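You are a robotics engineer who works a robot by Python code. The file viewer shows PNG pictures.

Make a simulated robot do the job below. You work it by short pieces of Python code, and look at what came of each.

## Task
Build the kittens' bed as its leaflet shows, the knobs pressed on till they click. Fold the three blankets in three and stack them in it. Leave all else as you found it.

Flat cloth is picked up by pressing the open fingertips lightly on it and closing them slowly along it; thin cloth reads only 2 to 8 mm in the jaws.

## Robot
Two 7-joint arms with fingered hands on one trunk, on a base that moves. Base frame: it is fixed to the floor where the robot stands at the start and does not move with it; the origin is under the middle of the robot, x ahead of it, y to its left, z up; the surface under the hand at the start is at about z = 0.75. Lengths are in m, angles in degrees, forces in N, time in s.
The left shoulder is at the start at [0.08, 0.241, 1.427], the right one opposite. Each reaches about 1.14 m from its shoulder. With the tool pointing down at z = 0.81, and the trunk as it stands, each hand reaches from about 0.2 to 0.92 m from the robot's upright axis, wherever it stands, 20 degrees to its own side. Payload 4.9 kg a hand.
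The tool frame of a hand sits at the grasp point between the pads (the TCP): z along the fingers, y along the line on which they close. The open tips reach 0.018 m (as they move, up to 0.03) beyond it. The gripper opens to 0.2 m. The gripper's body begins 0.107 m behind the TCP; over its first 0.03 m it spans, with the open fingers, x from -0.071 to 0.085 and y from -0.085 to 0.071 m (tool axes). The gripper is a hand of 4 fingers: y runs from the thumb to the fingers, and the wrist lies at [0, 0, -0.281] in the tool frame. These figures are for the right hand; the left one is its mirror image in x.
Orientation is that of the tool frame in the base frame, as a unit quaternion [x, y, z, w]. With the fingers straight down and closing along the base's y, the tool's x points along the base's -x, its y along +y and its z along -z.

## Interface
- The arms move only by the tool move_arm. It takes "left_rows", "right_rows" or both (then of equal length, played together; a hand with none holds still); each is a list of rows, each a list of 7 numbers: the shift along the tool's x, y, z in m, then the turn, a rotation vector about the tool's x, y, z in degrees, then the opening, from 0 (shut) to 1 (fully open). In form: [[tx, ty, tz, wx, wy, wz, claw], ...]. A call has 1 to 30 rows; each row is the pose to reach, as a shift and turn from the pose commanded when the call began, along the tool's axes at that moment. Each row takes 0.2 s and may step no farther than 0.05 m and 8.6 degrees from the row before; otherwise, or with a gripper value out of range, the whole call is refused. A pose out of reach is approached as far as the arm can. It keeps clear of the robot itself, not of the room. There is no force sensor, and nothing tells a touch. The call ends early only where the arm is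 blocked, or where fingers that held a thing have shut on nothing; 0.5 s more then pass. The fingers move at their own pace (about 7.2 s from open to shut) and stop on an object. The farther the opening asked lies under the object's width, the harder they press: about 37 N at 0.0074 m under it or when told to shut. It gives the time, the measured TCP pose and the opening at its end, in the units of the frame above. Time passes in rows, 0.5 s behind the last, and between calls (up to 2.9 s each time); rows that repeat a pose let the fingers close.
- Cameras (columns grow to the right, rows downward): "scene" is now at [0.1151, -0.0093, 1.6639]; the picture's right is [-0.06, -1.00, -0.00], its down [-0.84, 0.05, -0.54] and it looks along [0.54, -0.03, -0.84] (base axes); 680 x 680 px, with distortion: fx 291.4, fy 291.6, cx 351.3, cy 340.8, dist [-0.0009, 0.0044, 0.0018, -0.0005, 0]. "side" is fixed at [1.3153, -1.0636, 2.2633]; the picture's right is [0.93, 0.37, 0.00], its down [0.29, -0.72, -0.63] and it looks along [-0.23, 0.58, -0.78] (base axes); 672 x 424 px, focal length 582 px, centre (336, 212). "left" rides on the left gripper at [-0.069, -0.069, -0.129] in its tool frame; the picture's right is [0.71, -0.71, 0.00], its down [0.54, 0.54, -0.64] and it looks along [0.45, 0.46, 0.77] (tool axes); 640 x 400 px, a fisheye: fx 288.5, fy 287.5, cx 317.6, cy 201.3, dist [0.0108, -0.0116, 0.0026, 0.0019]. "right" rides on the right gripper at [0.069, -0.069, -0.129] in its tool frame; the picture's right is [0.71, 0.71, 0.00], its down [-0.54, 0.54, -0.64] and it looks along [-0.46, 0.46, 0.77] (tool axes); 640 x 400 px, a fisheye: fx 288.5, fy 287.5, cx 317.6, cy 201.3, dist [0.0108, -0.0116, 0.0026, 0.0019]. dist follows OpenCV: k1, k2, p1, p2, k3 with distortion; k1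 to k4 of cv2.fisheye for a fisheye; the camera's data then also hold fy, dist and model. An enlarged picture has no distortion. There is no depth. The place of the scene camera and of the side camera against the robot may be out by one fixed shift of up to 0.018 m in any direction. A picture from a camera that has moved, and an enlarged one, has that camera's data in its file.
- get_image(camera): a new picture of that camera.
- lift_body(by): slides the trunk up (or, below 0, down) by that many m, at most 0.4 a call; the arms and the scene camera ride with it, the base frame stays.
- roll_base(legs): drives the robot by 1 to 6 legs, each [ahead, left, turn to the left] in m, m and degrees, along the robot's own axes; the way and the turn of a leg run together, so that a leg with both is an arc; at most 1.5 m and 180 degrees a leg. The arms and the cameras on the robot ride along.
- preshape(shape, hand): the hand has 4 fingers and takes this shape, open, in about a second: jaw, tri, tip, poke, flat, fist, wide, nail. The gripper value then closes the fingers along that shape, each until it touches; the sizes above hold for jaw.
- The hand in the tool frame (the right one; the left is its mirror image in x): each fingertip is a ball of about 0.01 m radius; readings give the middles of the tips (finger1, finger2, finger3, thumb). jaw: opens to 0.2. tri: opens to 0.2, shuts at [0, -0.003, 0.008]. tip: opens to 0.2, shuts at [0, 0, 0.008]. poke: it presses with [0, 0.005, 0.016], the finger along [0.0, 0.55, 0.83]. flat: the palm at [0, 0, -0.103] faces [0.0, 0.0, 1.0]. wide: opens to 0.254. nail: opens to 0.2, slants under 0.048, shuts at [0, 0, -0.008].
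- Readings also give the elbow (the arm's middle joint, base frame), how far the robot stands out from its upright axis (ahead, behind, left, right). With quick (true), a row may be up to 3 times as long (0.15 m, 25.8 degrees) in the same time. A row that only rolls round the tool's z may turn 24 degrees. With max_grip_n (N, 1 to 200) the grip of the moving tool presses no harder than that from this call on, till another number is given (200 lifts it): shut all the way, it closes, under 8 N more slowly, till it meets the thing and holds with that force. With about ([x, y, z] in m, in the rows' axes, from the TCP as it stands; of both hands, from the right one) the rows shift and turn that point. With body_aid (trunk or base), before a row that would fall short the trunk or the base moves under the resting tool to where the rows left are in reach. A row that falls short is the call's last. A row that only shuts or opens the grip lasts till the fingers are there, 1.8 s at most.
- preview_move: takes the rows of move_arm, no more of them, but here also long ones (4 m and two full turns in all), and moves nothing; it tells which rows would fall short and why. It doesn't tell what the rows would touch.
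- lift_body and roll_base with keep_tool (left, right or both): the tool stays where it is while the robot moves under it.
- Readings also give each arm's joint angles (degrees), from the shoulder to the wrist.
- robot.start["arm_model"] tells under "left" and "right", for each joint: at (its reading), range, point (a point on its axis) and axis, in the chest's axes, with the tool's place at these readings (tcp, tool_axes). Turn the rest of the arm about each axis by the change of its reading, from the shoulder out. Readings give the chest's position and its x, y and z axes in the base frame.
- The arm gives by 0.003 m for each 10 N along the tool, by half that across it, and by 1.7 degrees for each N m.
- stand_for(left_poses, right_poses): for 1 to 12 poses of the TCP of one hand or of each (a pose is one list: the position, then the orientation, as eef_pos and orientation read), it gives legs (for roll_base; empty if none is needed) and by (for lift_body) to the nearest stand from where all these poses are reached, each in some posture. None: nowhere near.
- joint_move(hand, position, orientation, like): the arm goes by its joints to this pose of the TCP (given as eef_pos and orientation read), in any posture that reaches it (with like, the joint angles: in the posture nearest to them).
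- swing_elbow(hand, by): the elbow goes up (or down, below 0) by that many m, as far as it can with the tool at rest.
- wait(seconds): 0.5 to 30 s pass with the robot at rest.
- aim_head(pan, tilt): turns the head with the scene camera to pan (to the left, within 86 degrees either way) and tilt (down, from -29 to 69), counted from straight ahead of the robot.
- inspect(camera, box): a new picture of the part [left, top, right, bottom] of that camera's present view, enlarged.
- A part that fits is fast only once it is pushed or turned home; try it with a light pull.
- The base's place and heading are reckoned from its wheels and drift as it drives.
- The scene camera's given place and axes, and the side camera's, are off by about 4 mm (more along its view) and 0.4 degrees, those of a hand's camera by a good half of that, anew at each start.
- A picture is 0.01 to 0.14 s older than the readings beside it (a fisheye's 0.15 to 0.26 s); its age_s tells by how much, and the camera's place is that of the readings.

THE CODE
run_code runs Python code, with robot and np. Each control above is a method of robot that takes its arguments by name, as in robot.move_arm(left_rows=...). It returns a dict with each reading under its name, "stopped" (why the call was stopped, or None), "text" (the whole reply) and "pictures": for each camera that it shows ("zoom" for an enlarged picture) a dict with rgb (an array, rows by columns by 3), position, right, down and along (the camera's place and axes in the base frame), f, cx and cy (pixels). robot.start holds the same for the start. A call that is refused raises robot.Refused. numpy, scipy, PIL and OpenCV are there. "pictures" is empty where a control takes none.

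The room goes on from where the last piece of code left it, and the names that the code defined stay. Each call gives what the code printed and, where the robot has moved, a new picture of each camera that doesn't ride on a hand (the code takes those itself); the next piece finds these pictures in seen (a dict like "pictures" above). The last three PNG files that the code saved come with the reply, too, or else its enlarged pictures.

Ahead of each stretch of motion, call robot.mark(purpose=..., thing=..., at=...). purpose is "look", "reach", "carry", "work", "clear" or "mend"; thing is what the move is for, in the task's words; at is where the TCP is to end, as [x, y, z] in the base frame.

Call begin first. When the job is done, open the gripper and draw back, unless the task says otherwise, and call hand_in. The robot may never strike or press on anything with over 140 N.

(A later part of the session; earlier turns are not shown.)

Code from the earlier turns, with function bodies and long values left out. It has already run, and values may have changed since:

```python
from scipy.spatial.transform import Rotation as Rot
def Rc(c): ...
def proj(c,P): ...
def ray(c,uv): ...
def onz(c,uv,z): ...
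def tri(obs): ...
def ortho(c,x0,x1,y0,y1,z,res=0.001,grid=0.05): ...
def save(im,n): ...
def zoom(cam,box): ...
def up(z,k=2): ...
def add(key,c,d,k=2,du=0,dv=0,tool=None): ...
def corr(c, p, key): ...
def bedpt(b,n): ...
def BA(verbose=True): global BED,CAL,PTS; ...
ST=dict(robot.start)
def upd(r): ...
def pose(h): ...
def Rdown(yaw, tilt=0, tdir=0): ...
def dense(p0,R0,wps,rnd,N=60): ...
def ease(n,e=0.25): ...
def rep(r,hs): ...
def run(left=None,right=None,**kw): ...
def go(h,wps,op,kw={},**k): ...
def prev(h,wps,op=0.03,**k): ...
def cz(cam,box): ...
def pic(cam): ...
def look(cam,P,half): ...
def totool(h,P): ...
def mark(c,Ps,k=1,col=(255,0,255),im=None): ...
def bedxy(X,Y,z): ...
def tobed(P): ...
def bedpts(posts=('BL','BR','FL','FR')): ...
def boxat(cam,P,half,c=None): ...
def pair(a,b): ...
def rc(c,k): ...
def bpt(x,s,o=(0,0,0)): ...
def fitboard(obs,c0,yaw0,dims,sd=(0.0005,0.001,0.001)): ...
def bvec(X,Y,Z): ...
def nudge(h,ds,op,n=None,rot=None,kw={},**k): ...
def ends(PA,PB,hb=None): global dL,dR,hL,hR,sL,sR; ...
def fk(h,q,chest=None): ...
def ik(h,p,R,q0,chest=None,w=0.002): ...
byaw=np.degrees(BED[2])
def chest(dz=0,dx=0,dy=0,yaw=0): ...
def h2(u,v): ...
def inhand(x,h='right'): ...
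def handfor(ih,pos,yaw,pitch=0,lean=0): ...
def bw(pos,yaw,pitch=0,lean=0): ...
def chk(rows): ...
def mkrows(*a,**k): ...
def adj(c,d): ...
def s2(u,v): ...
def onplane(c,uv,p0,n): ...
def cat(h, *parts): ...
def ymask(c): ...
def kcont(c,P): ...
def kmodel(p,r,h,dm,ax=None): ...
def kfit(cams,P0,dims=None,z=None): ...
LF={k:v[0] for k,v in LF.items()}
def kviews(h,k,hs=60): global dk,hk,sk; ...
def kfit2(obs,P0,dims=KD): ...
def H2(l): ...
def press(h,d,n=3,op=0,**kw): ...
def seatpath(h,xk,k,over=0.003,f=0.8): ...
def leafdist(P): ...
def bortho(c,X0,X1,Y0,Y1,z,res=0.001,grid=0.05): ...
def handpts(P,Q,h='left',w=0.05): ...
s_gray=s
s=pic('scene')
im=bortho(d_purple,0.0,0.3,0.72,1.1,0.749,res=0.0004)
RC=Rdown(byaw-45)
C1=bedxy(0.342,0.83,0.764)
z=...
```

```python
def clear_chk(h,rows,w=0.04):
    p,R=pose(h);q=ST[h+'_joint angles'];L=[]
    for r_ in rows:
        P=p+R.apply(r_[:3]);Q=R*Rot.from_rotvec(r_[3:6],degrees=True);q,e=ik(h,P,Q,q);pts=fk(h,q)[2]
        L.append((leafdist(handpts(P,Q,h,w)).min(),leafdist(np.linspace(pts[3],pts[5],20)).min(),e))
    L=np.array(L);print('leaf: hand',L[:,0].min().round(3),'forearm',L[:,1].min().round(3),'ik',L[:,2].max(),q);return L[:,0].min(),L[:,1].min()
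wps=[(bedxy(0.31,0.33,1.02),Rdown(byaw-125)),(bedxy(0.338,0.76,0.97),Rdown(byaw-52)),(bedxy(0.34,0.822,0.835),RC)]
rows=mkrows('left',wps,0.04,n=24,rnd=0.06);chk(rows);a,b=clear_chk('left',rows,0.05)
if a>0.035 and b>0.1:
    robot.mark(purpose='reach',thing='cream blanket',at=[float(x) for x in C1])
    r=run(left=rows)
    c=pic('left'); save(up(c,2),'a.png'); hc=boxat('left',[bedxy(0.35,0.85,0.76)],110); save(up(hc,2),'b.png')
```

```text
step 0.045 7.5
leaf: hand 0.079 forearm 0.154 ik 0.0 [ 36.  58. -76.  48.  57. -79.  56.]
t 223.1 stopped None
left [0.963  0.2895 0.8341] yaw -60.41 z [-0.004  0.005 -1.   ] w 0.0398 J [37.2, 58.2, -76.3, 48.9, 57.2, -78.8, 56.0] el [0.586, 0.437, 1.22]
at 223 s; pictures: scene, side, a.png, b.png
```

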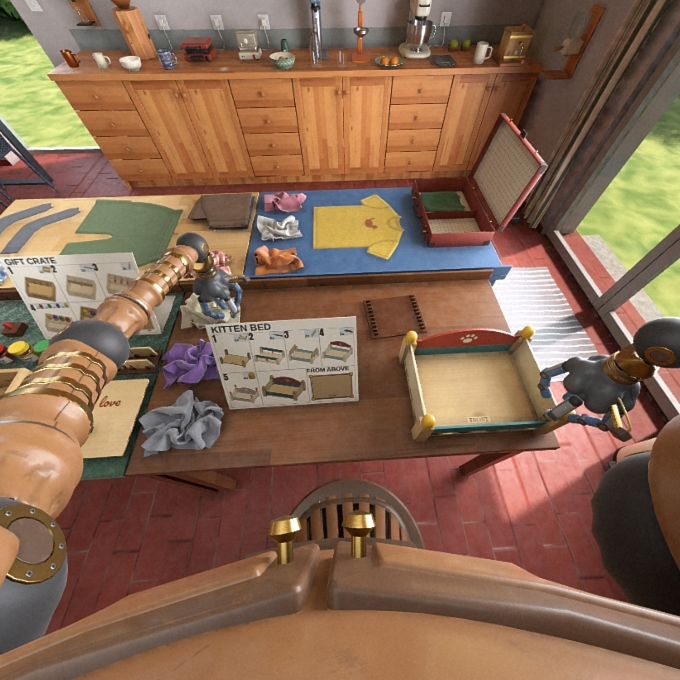

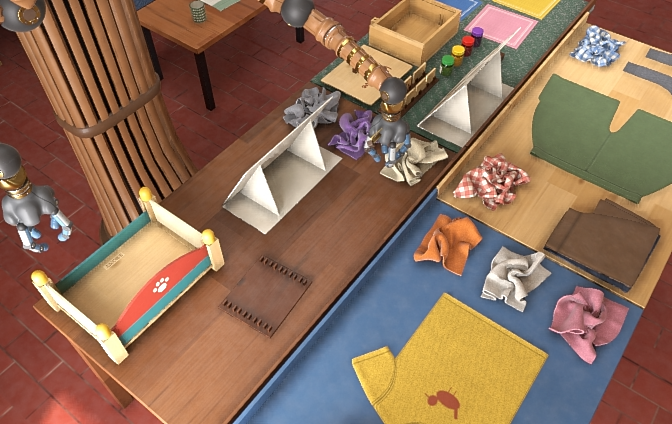

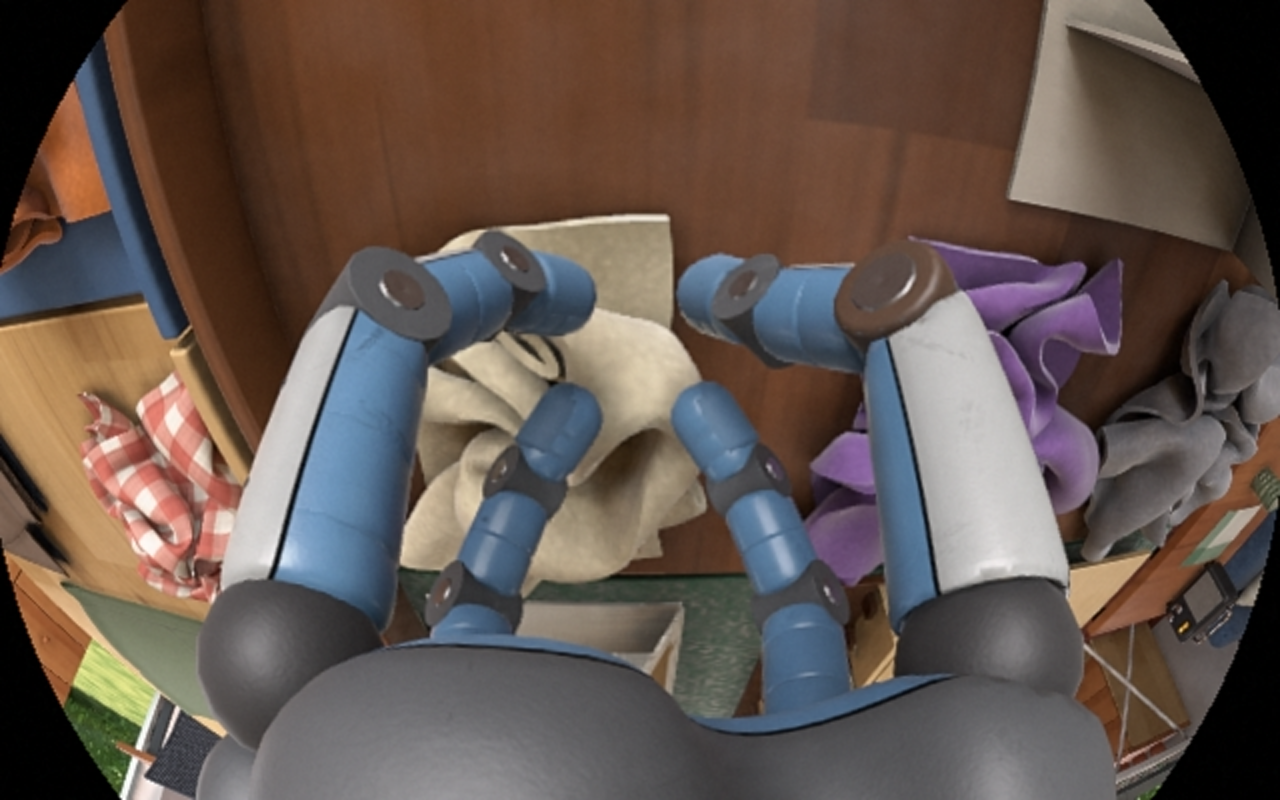

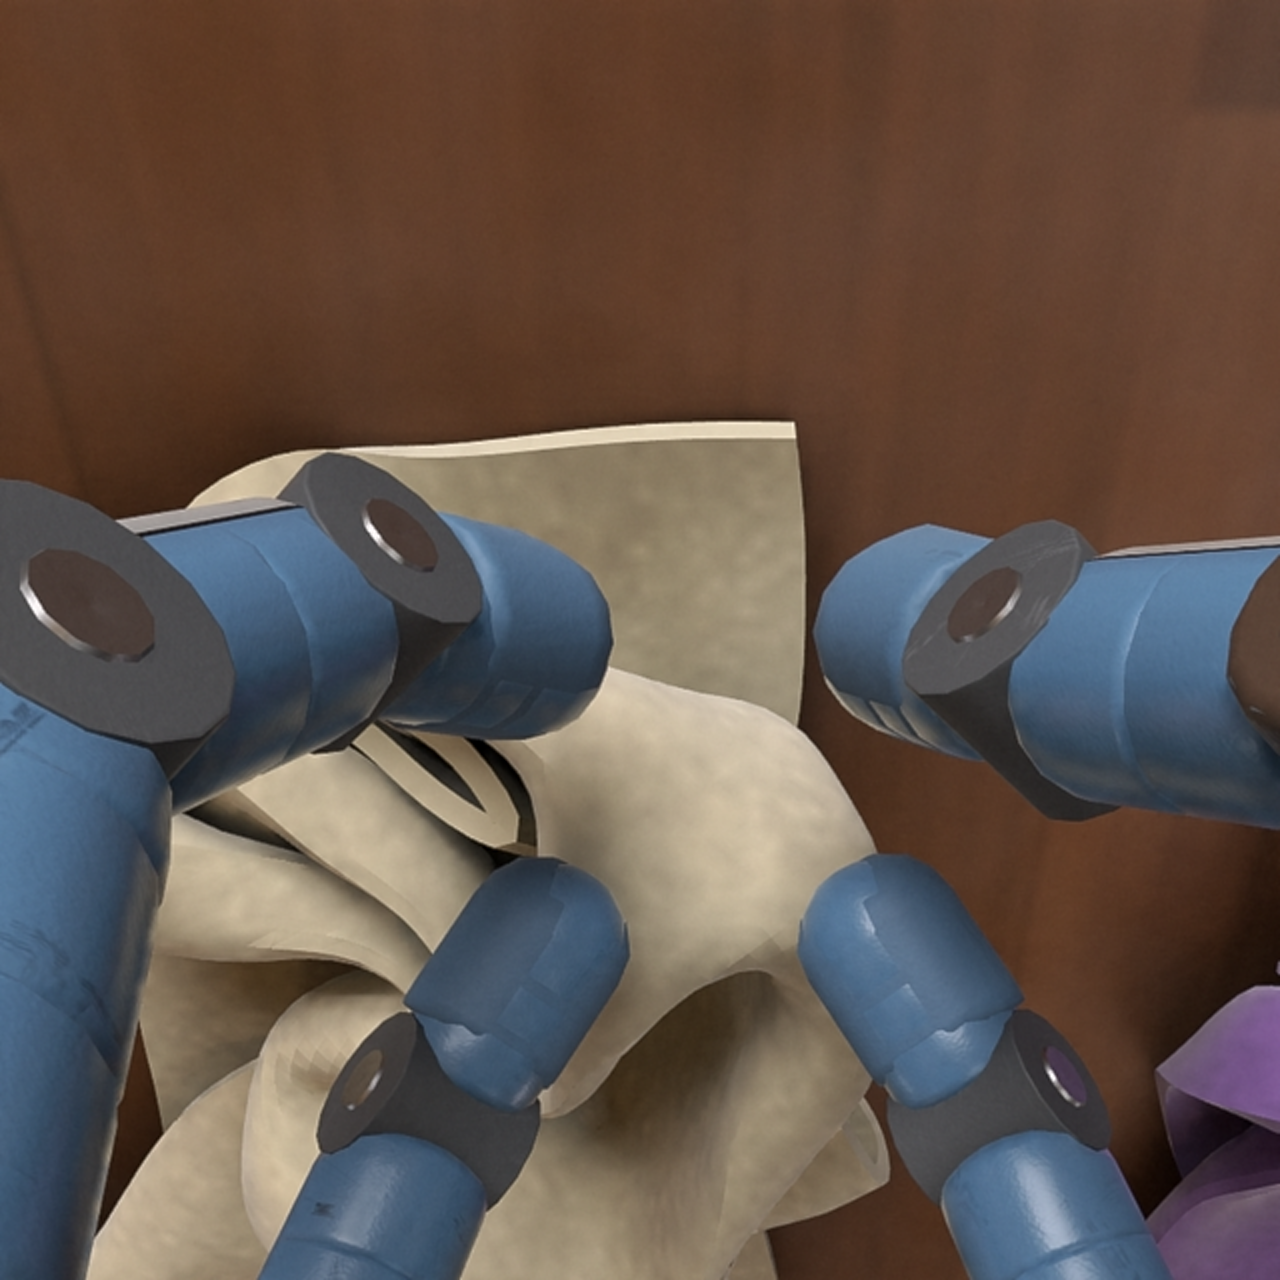

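```python
print(CAL)
p,R=pose('left'); tips=p+R.apply(ST['left_fingertips']); print(np.round(ST['left_fingertips'],4))
print((proj(c,tips)*2).round(), (proj(c,LF['BL'])*2).round(), (proj(c,bedxy(0.323,0.813,0.749))*2).round(),(proj(c,bedxy(0.222,0.814,0.749))*2).round())
```

```text
{'scene': array([-0.00545091, -0.00391633, -0.01271081,  0.00144831,  0.0005868 ,
        0.00010419]), 'side': array([-0.00077341,  0.00066836, -0.01064908, -0.00024957, -0.0016149 ,
       -0.00379046]), 'right': array([-0.0010202 , -0.00117957, -0.00165089,  0.00371431, -0.00321103,
       -0.00137327]), 'left': array([-1.13600121e-17,  9.82202385e-18, -2.98046831e-18,  7.05503112e-17,
       -1.52205449e-17, -2.57393906e-17])}
[[-0.0288  0.0003  0.0081]
 [ 0.0001  0.0302  0.0087]
 [ 0.0288  0.0007  0.0081]
 [-0.0006 -0.0304  0.0084]]
[[566. 297.]
 [573. 410.]
 [703. 410.]
 [718. 291.]] [[1014.  204.]] [[681. 226.]] [[913. 241.]]
at 223 s; pictures: none, as the robot has not moved
```

```python
print((proj(hc,tips)*2).round(),(proj(hc,bedxy(0.323,0.813,0.749))*2).round())
def T2(*obs):
    P=tri([(c_,h2(*uv)) for c_,uv in obs]); P=P[0] if isinstance(P,tuple) else P
    print(tobed(P).round(4),[ (proj(c_,P)[0]*2-uv).round() for c_,uv in obs]); return P
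T2((c,(669,214)),(d_cream,(299,638)))
T2((hc,(795,422)),(d_cream,(299,638)))
T2((hc,(795,438)),(d_cream,(301,626)))
T2((hc,(515,845)),(d_cream,(520,512)))
for z in [0.749,0.76,0.77,0.78,0.79]:
    print(z,[tobed(onz(hc,h2(*uv),z))[0,:2].round(3) for uv in [(610,667),(700,692),(800,728)]],[tobed(onz(d_cream,h2(*uv),z))[0,:2].round(3) for uv in [(505,650),(450,585),(390,527)]])
```

```text
[[534. 637.]
 [554. 925.]
 [878. 925.]
 [919. 623.]] [[827. 451.]]
[[0.3283 0.8039 0.757 ]] [array([ 1., -2.]), array([ 1., -1.])]
[[0.3281 0.8049 0.7561]] [array([ 4., -5.]), array([ 2., -1.])]
[[0.3283 0.8052 0.7612]] [array([ 4., -5.]), array([ 3., -1.])]
[[0.3698 0.8517 0.7969]] [array([-0., -5.]), array([ 1., -2.])]
0.749 [array([0.358, 0.851]), array([0.343, 0.856]), array([0.325, 0.864])] [array([0.375, 0.842]), array([0.348, 0.854]), array([0.321, 0.863])]
0.76 [array([0.357, 0.845]), array([0.343, 0.849]), array([0.326, 0.856])] [array([0.38 , 0.833]), array([0.353, 0.845]), array([0.326, 0.854])]
0.77 [array([0.357, 0.839]), array([0.343, 0.843]), array([0.327, 0.85 ])] [array([0.384, 0.825]), array([0.357, 0.837]), array([0.331, 0.846])]
0.78 [array([0.356, 0.833]), array([0.343, 0.837]), array([0.328, 0.843])] [array([0.389, 0.817]), array([0.362, 0.829]), array([0.335, 0.837])]
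0.79 [array([0.355, 0.827]), array([0.343, 0.831]), array([0.328, 0.837])] [array([0.393, 0.809]), array([0.367, 0.82 ]), array([0.34 , 0.829])]
at 223 s; pictures: none, as the robot has not moved
```

```python
go('left',[(bedxy(0.339,0.797,0.81),RC),(bedxy(0.339,0.797,0.784),RC)],0.04,n=6)
hc=boxat('left',[bedxy(0.34,0.81,0.76)],110); save(up(hc,2),'a.png')
d=look('side',[bedxy(0.35,0.83,0.77)],45); save(up(d,2),'b.png')
```

```text
t 224.8 stopped None
left [0.9553 0.2656 0.7843] yaw -60.41 z [ 0.001 -0.005 -1.   ] w 0.0398 J [32.8, 56.2, -76.7, 42.2, 57.8, -73.1, 55.1] el [0.585, 0.406, 1.206]
at 225 s; pictures: scene, side, a.png, b.png
```

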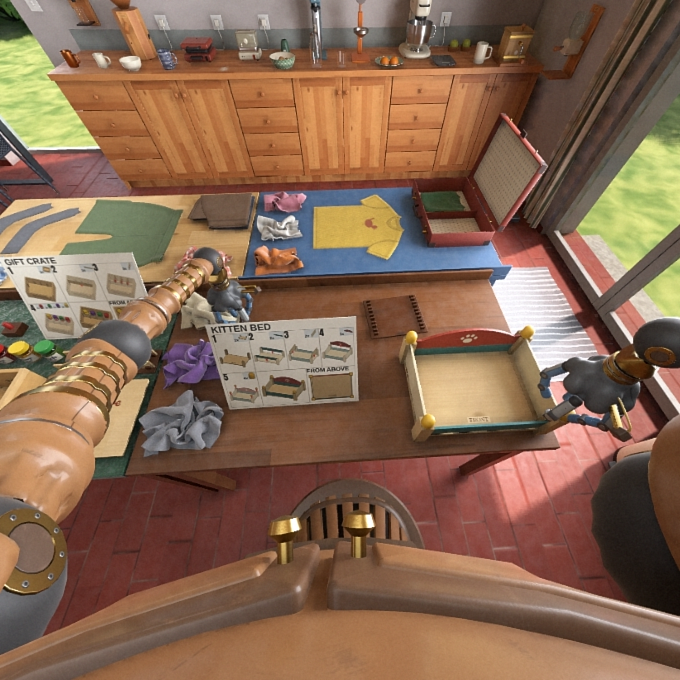

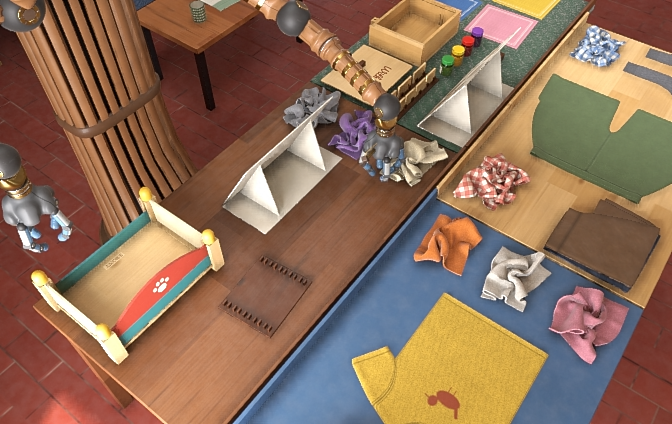

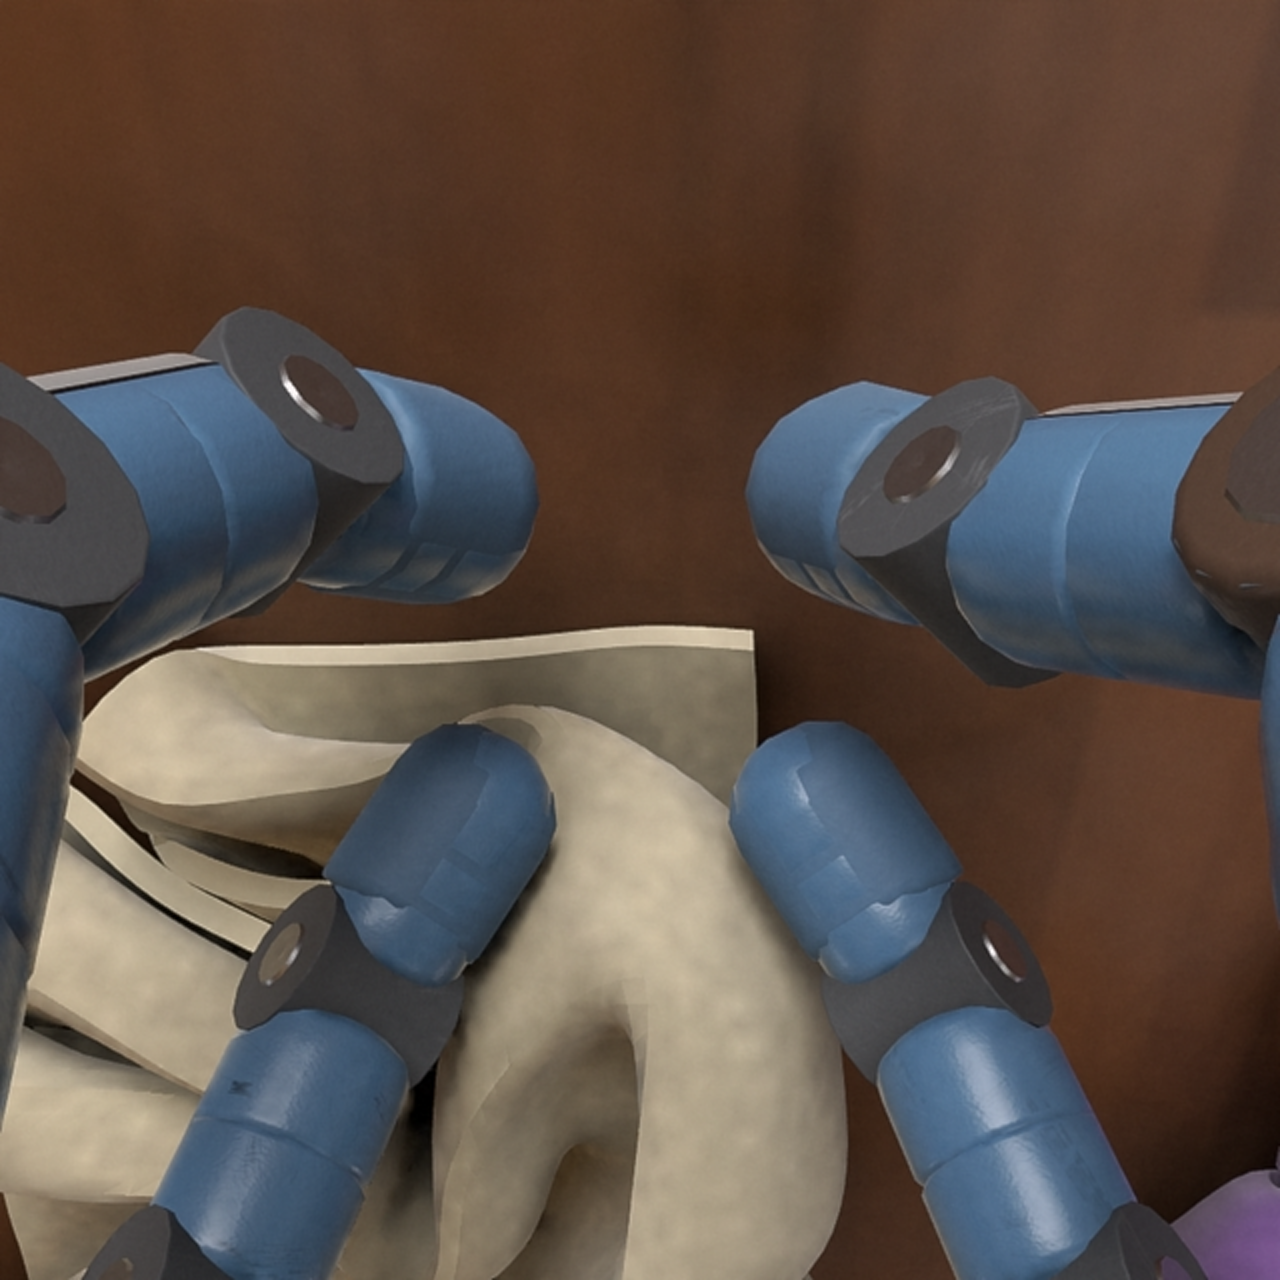

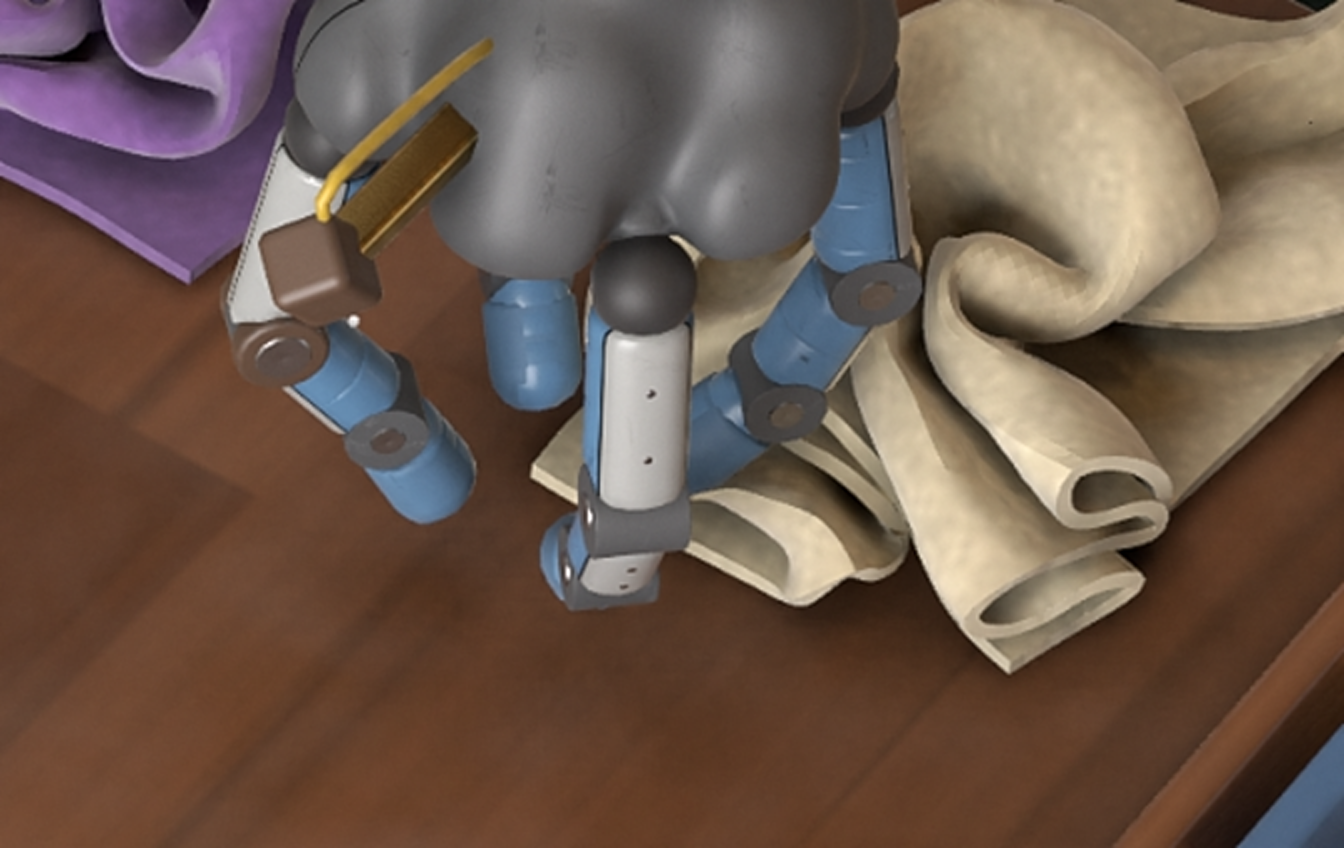

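```python
P=T2((c,(669,214)),(hc,(753,630)),(d,(531,478)))
P=T2((hc,(753,645)),(d,(532,465)))
p,R=pose('left'); tips=p+R.apply(ST['left_fingertips']); print(tobed(tips).round(3)); print((proj(hc,tips)*2).round(),(proj(d,tips)*2).round())
for z in [0.755,0.765,0.775]:
    print(z,[tobed(onz(hc,h2(*uv),z))[0,:2].round(3) for uv in [(300,735),(470,720),(540,705),(650,750),(730,805),(830,980)]])
```

```text
[[0.3273 0.8037 0.7588]] [array([ 4., -0.]), array([-12.,  -9.]), array([ 2., -3.])]
[[0.3256 0.8062 0.7596]] [array([ 1., -4.]), array([ 1., -2.])]
[[0.359 0.777 0.776]
 [0.359 0.817 0.776]
 [0.319 0.818 0.776]
 [0.318 0.775 0.776]]
[[455. 499.]
 [481. 788.]
 [810. 796.]
 [853. 484.]] [[587. 554.]
 [683. 452.]
 [542. 373.]
 [433. 479.]]
0.755 [array([0.387, 0.825]), array([0.363, 0.822]), array([0.354, 0.82 ]), array([0.339, 0.828]), array([0.327, 0.838]), array([0.31 , 0.874])]
0.765 [array([0.384, 0.817]), array([0.362, 0.815]), array([0.353, 0.812]), array([0.339, 0.82 ]), array([0.328, 0.829]), array([0.312, 0.863])]
0.775 [array([0.381, 0.809]), array([0.36 , 0.807]), array([0.352, 0.805]), array([0.339, 0.812]), array([0.329, 0.82 ]), array([0.314, 0.852])]
at 225 s; pictures: none, as the robot has not moved
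```

```python
go('left',[(bedxy(0.339,0.819,0.779),RC),(bedxy(0.338,0.818,0.767),RC)],0.04,n=6,rnd=0.004)
hc=boxat('left',[bedxy(0.34,0.815,0.76)],110); save(up(hc,2),'a.png')
d=look('side',[bedxy(0.35,0.83,0.77)],45); save(up(d,2),'b.png'); print(np.round(ST['left_fingertips'],4))
```

```text
t 226.4 stopped None
left [0.9627 0.2852 0.773 ] yaw -60.00 z [ 0.014  0.008 -1.   ] w 0.04 J [31.3, 56.3, -75.6, 37.1, 57.5, -70.7, 52.3] el [0.587, 0.397, 1.207]
[[-0.0288  0.0003  0.0081]
 [-0.0007  0.0263  0.0062]
 [ 0.0288  0.0007  0.0081]
 [-0.0006 -0.0304  0.0084]]
at 226 s; pictures: scene, side, a.png, b.png
```

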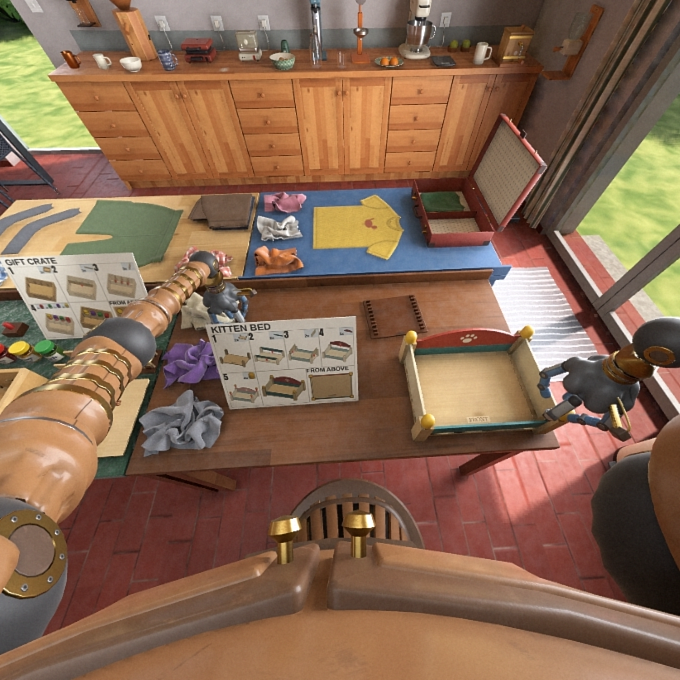

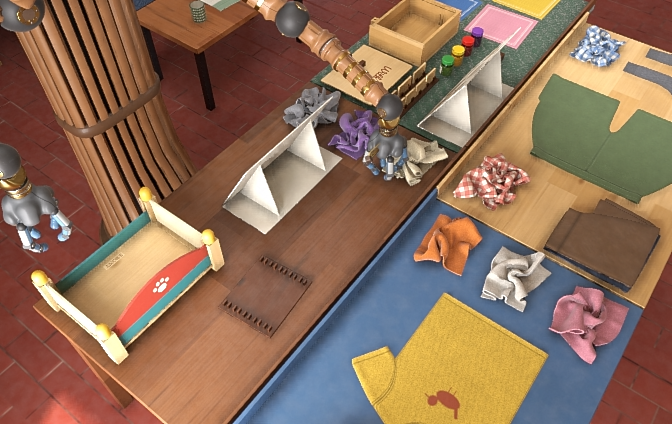

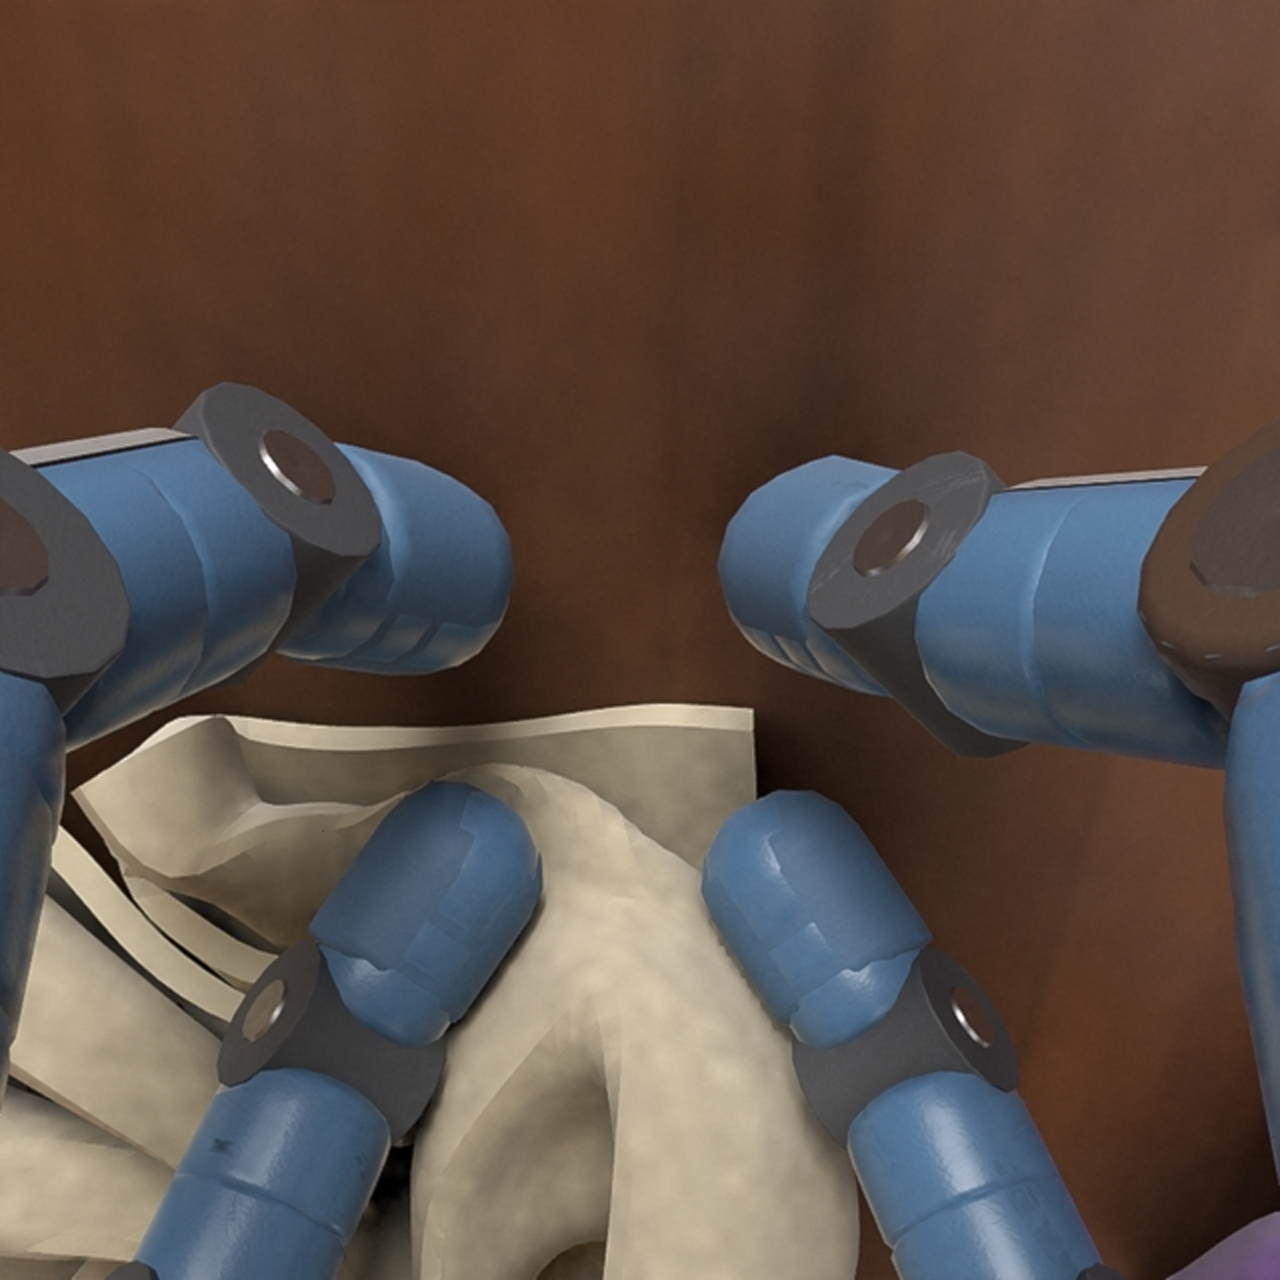

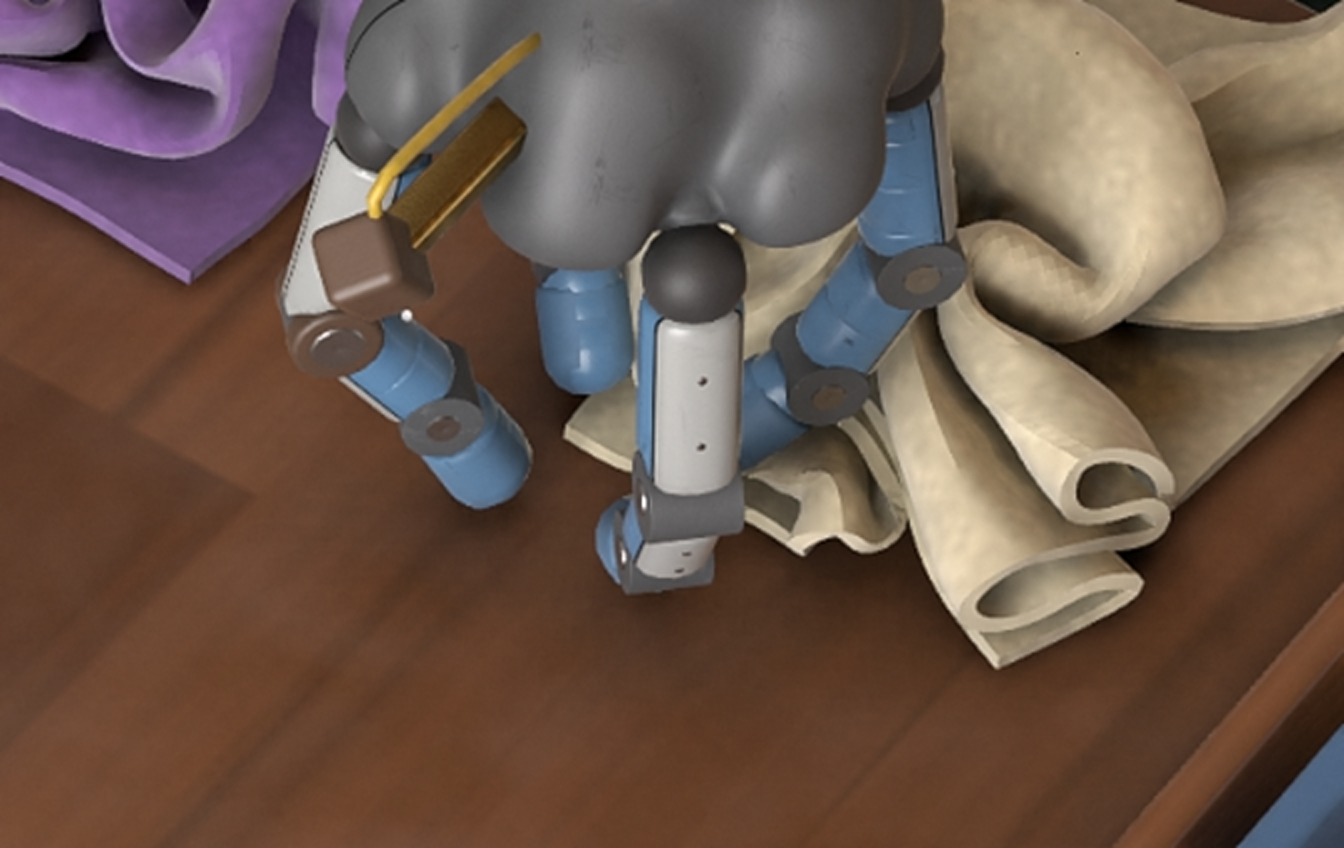

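```python
robot.mark(purpose='mend',thing='cream blanket',at=[float(x) for x in bedxy(0.35,0.845,0.772)])
ph=bedxy(0.338,0.818,0.767)
rows=mkrows('left',[(bedxy(0.338,0.818,0.805),RC),(bedxy(0.352,0.846,0.805),RC),(bedxy(0.352,0.846,0.774),RC)],lambda t:0.04+0.012*min(1,2*t),n=9,rnd=0.008,start=(ph,RC))
chk(rows); r=run(left=rows)
hc=boxat('left',[bedxy(0.35,0.84,0.76)],110); save(up(hc,2),'a.png')
d=look('side',[bedxy(0.35,0.83,0.77)],45); save(up(d,2),'b.png'); print(np.round(ST['left_fingertips'],4),tobed(pose('left')[0]))
```

```text
step 0.014 0.0
t 228.6 stopped None
left [0.9825 0.3089 0.7763] yaw -59.90 z [ 0.004  0.007 -1.   ] w 0.0521 J [25.9, 59.3, -73.4, 23.8, 61.9, -68.1, 44.2] el [0.604, 0.364, 1.229]
[[-0.0348 -0.0002  0.0085]
 [ 0.      0.0347  0.0074]
 [ 0.034   0.0005  0.0077]
 [ 0.0003 -0.036   0.0085]] [[0.35365675 0.84596187 0.7763    ]]
at 229 s; pictures: scene, side, a.png, b.png
```

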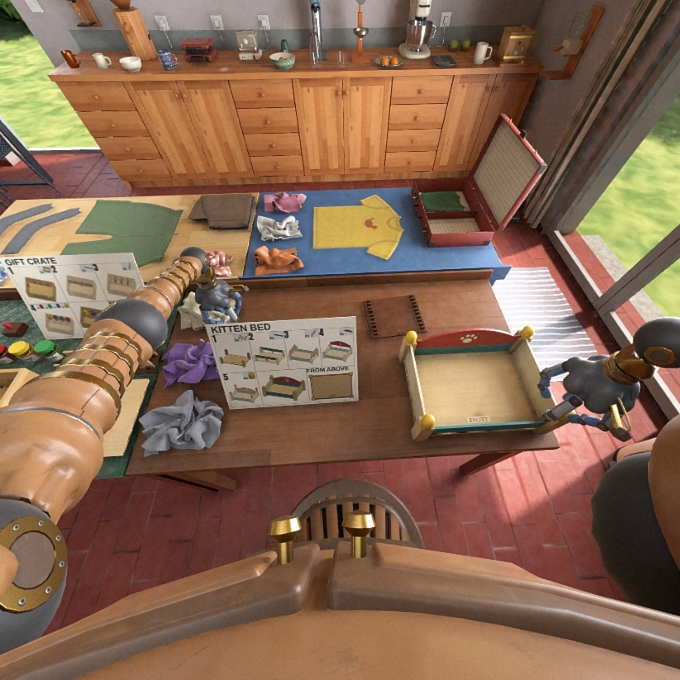

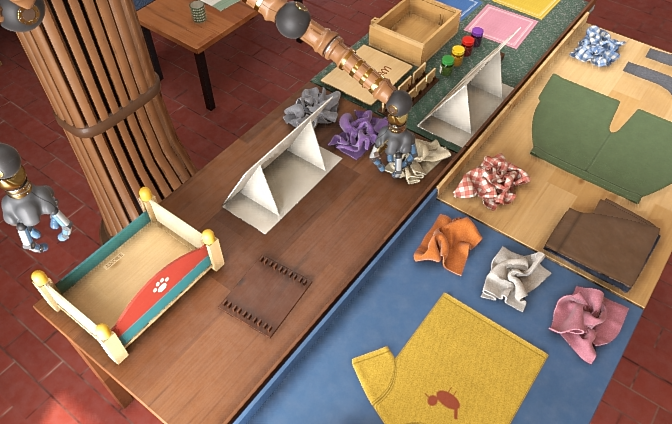

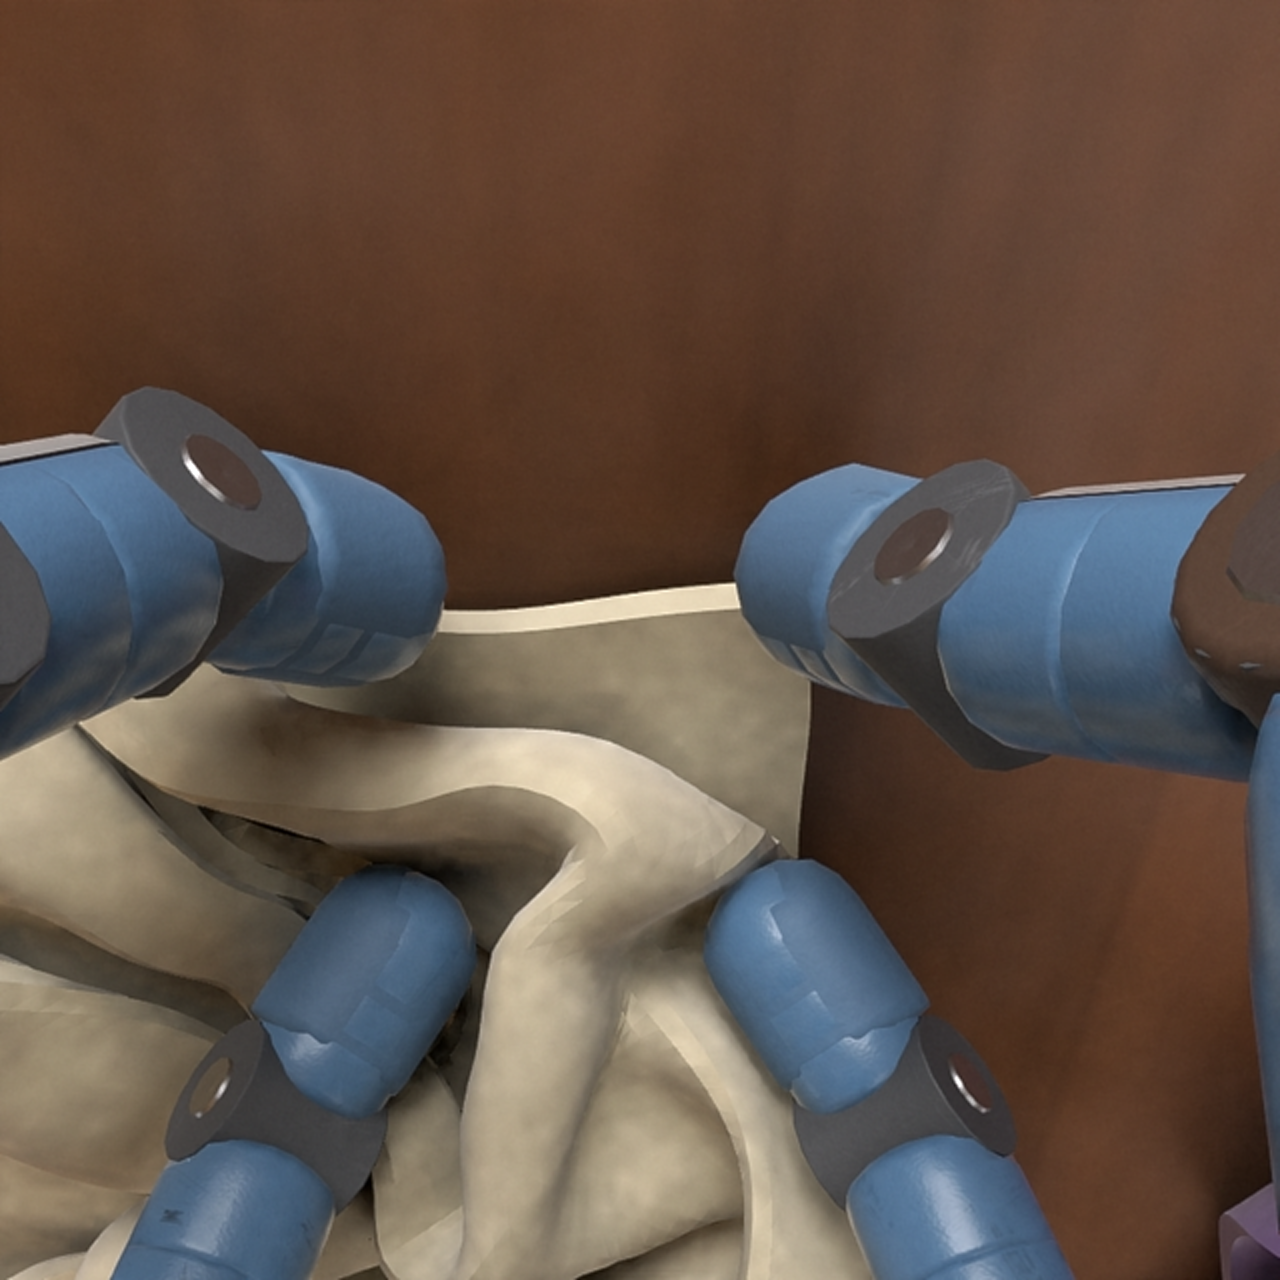

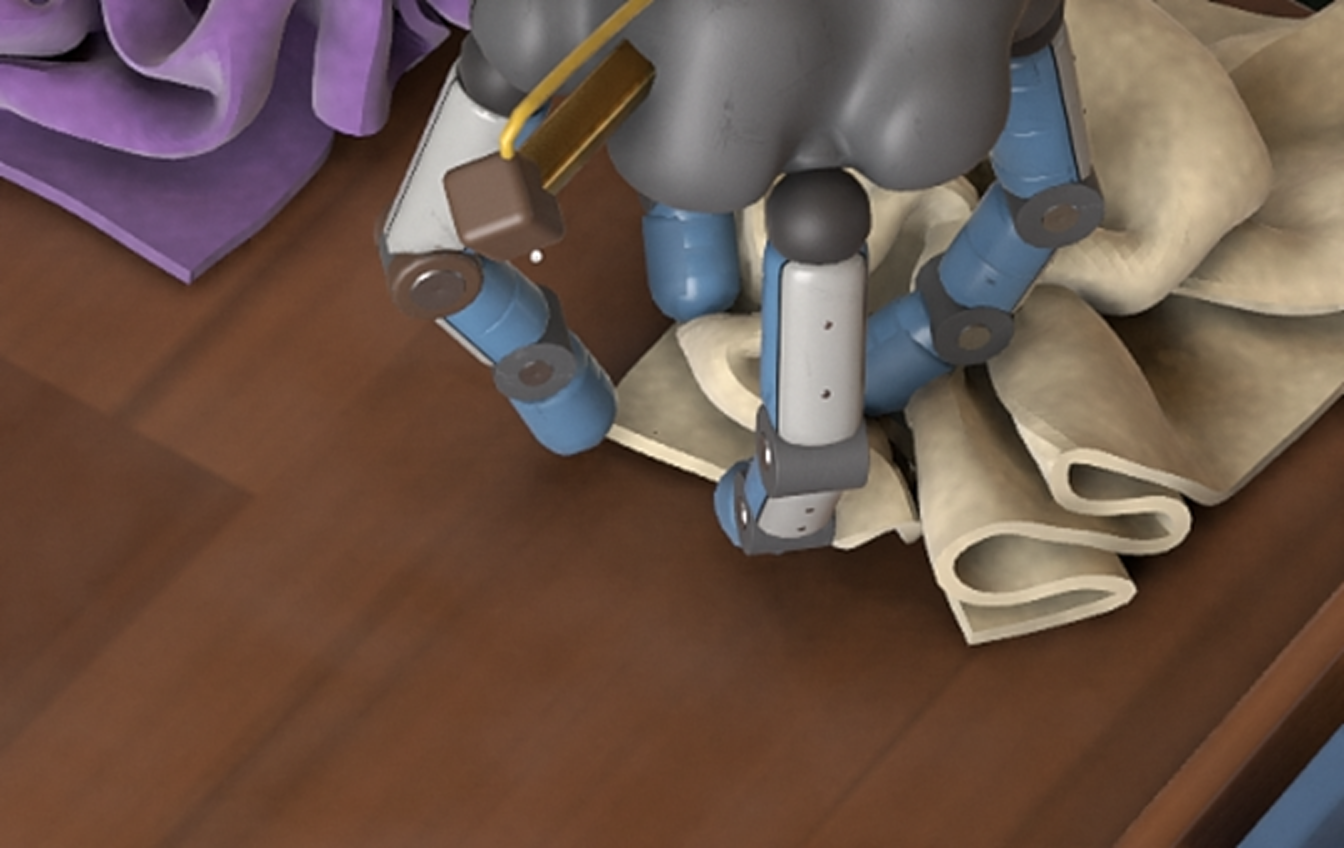

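```python
robot.mark(purpose='reach',thing='cream blanket',at=[float(x) for x in pose('left')[0]])
r=run(left=[[0,0,0,0,0,0,0]]*2,max_grip_n=25)
hc=boxat('left',[bedxy(0.35,0.84,0.76)],110); save(up(hc,2),'a.png')
d=look('side',[bedxy(0.35,0.83,0.77)],45); save(up(d,2),'b.png'); print(np.round(ST['left_fingertips'],4),tobed(pose('left')[0]));print(r['text'][:600])
```

```text
t 231.1 stopped None
left [0.9834 0.3092 0.776 ] yaw -60.00 z [ 0.007  0.008 -1.   ] w 0.0073 J [25.9, 59.3, -73.4, 23.8, 61.9, -68.0, 44.1] el [0.604, 0.364, 1.229]
[[-0.0093  0.0025  0.0078]
 [ 0.0023  0.0218  0.0092]
 [ 0.0182 -0.0017  0.0056]
 [ 0.0002 -0.0087  0.0076]] [[0.35444601 0.84648825 0.776     ]]
t: 231.1
left_eef_pos: [0.9834, 0.3092, 0.776]
left_orientation: [0.5, 0.866, 0.005, 0.001]
left_gripper_width: 0.0073
left_shape: jaw
left_fingertips: [[-0.0093, 0.0025, 0.0078], [0.0023, 0.0218, 0.0092], [0.0182, -0.0017, 0.0056], [0.0002, -0.0087, 0.0076]]
left_joint angles: [25.9, 59.3, -73.4, 23.8, 61.9, -68.0, 44.1]
left_elbow: [0.604, 0.364, 1.229]
right_eef_pos: [0.2504, -0.4785, 0.9999]
right_orientation: [0.611, 0.792, 0.002, 0.0]
right_gripper_width: 0.0524
right_shape: jaw
right_fingertips: [[0.035, 0.0002, 0.0077], [0.0007, 0.0349, 0.0063], [-0.0349, 0.0013, 0.0082], [0.0001, -0.0
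at 231 s; pictures: scene, side, a.png, b.png
```

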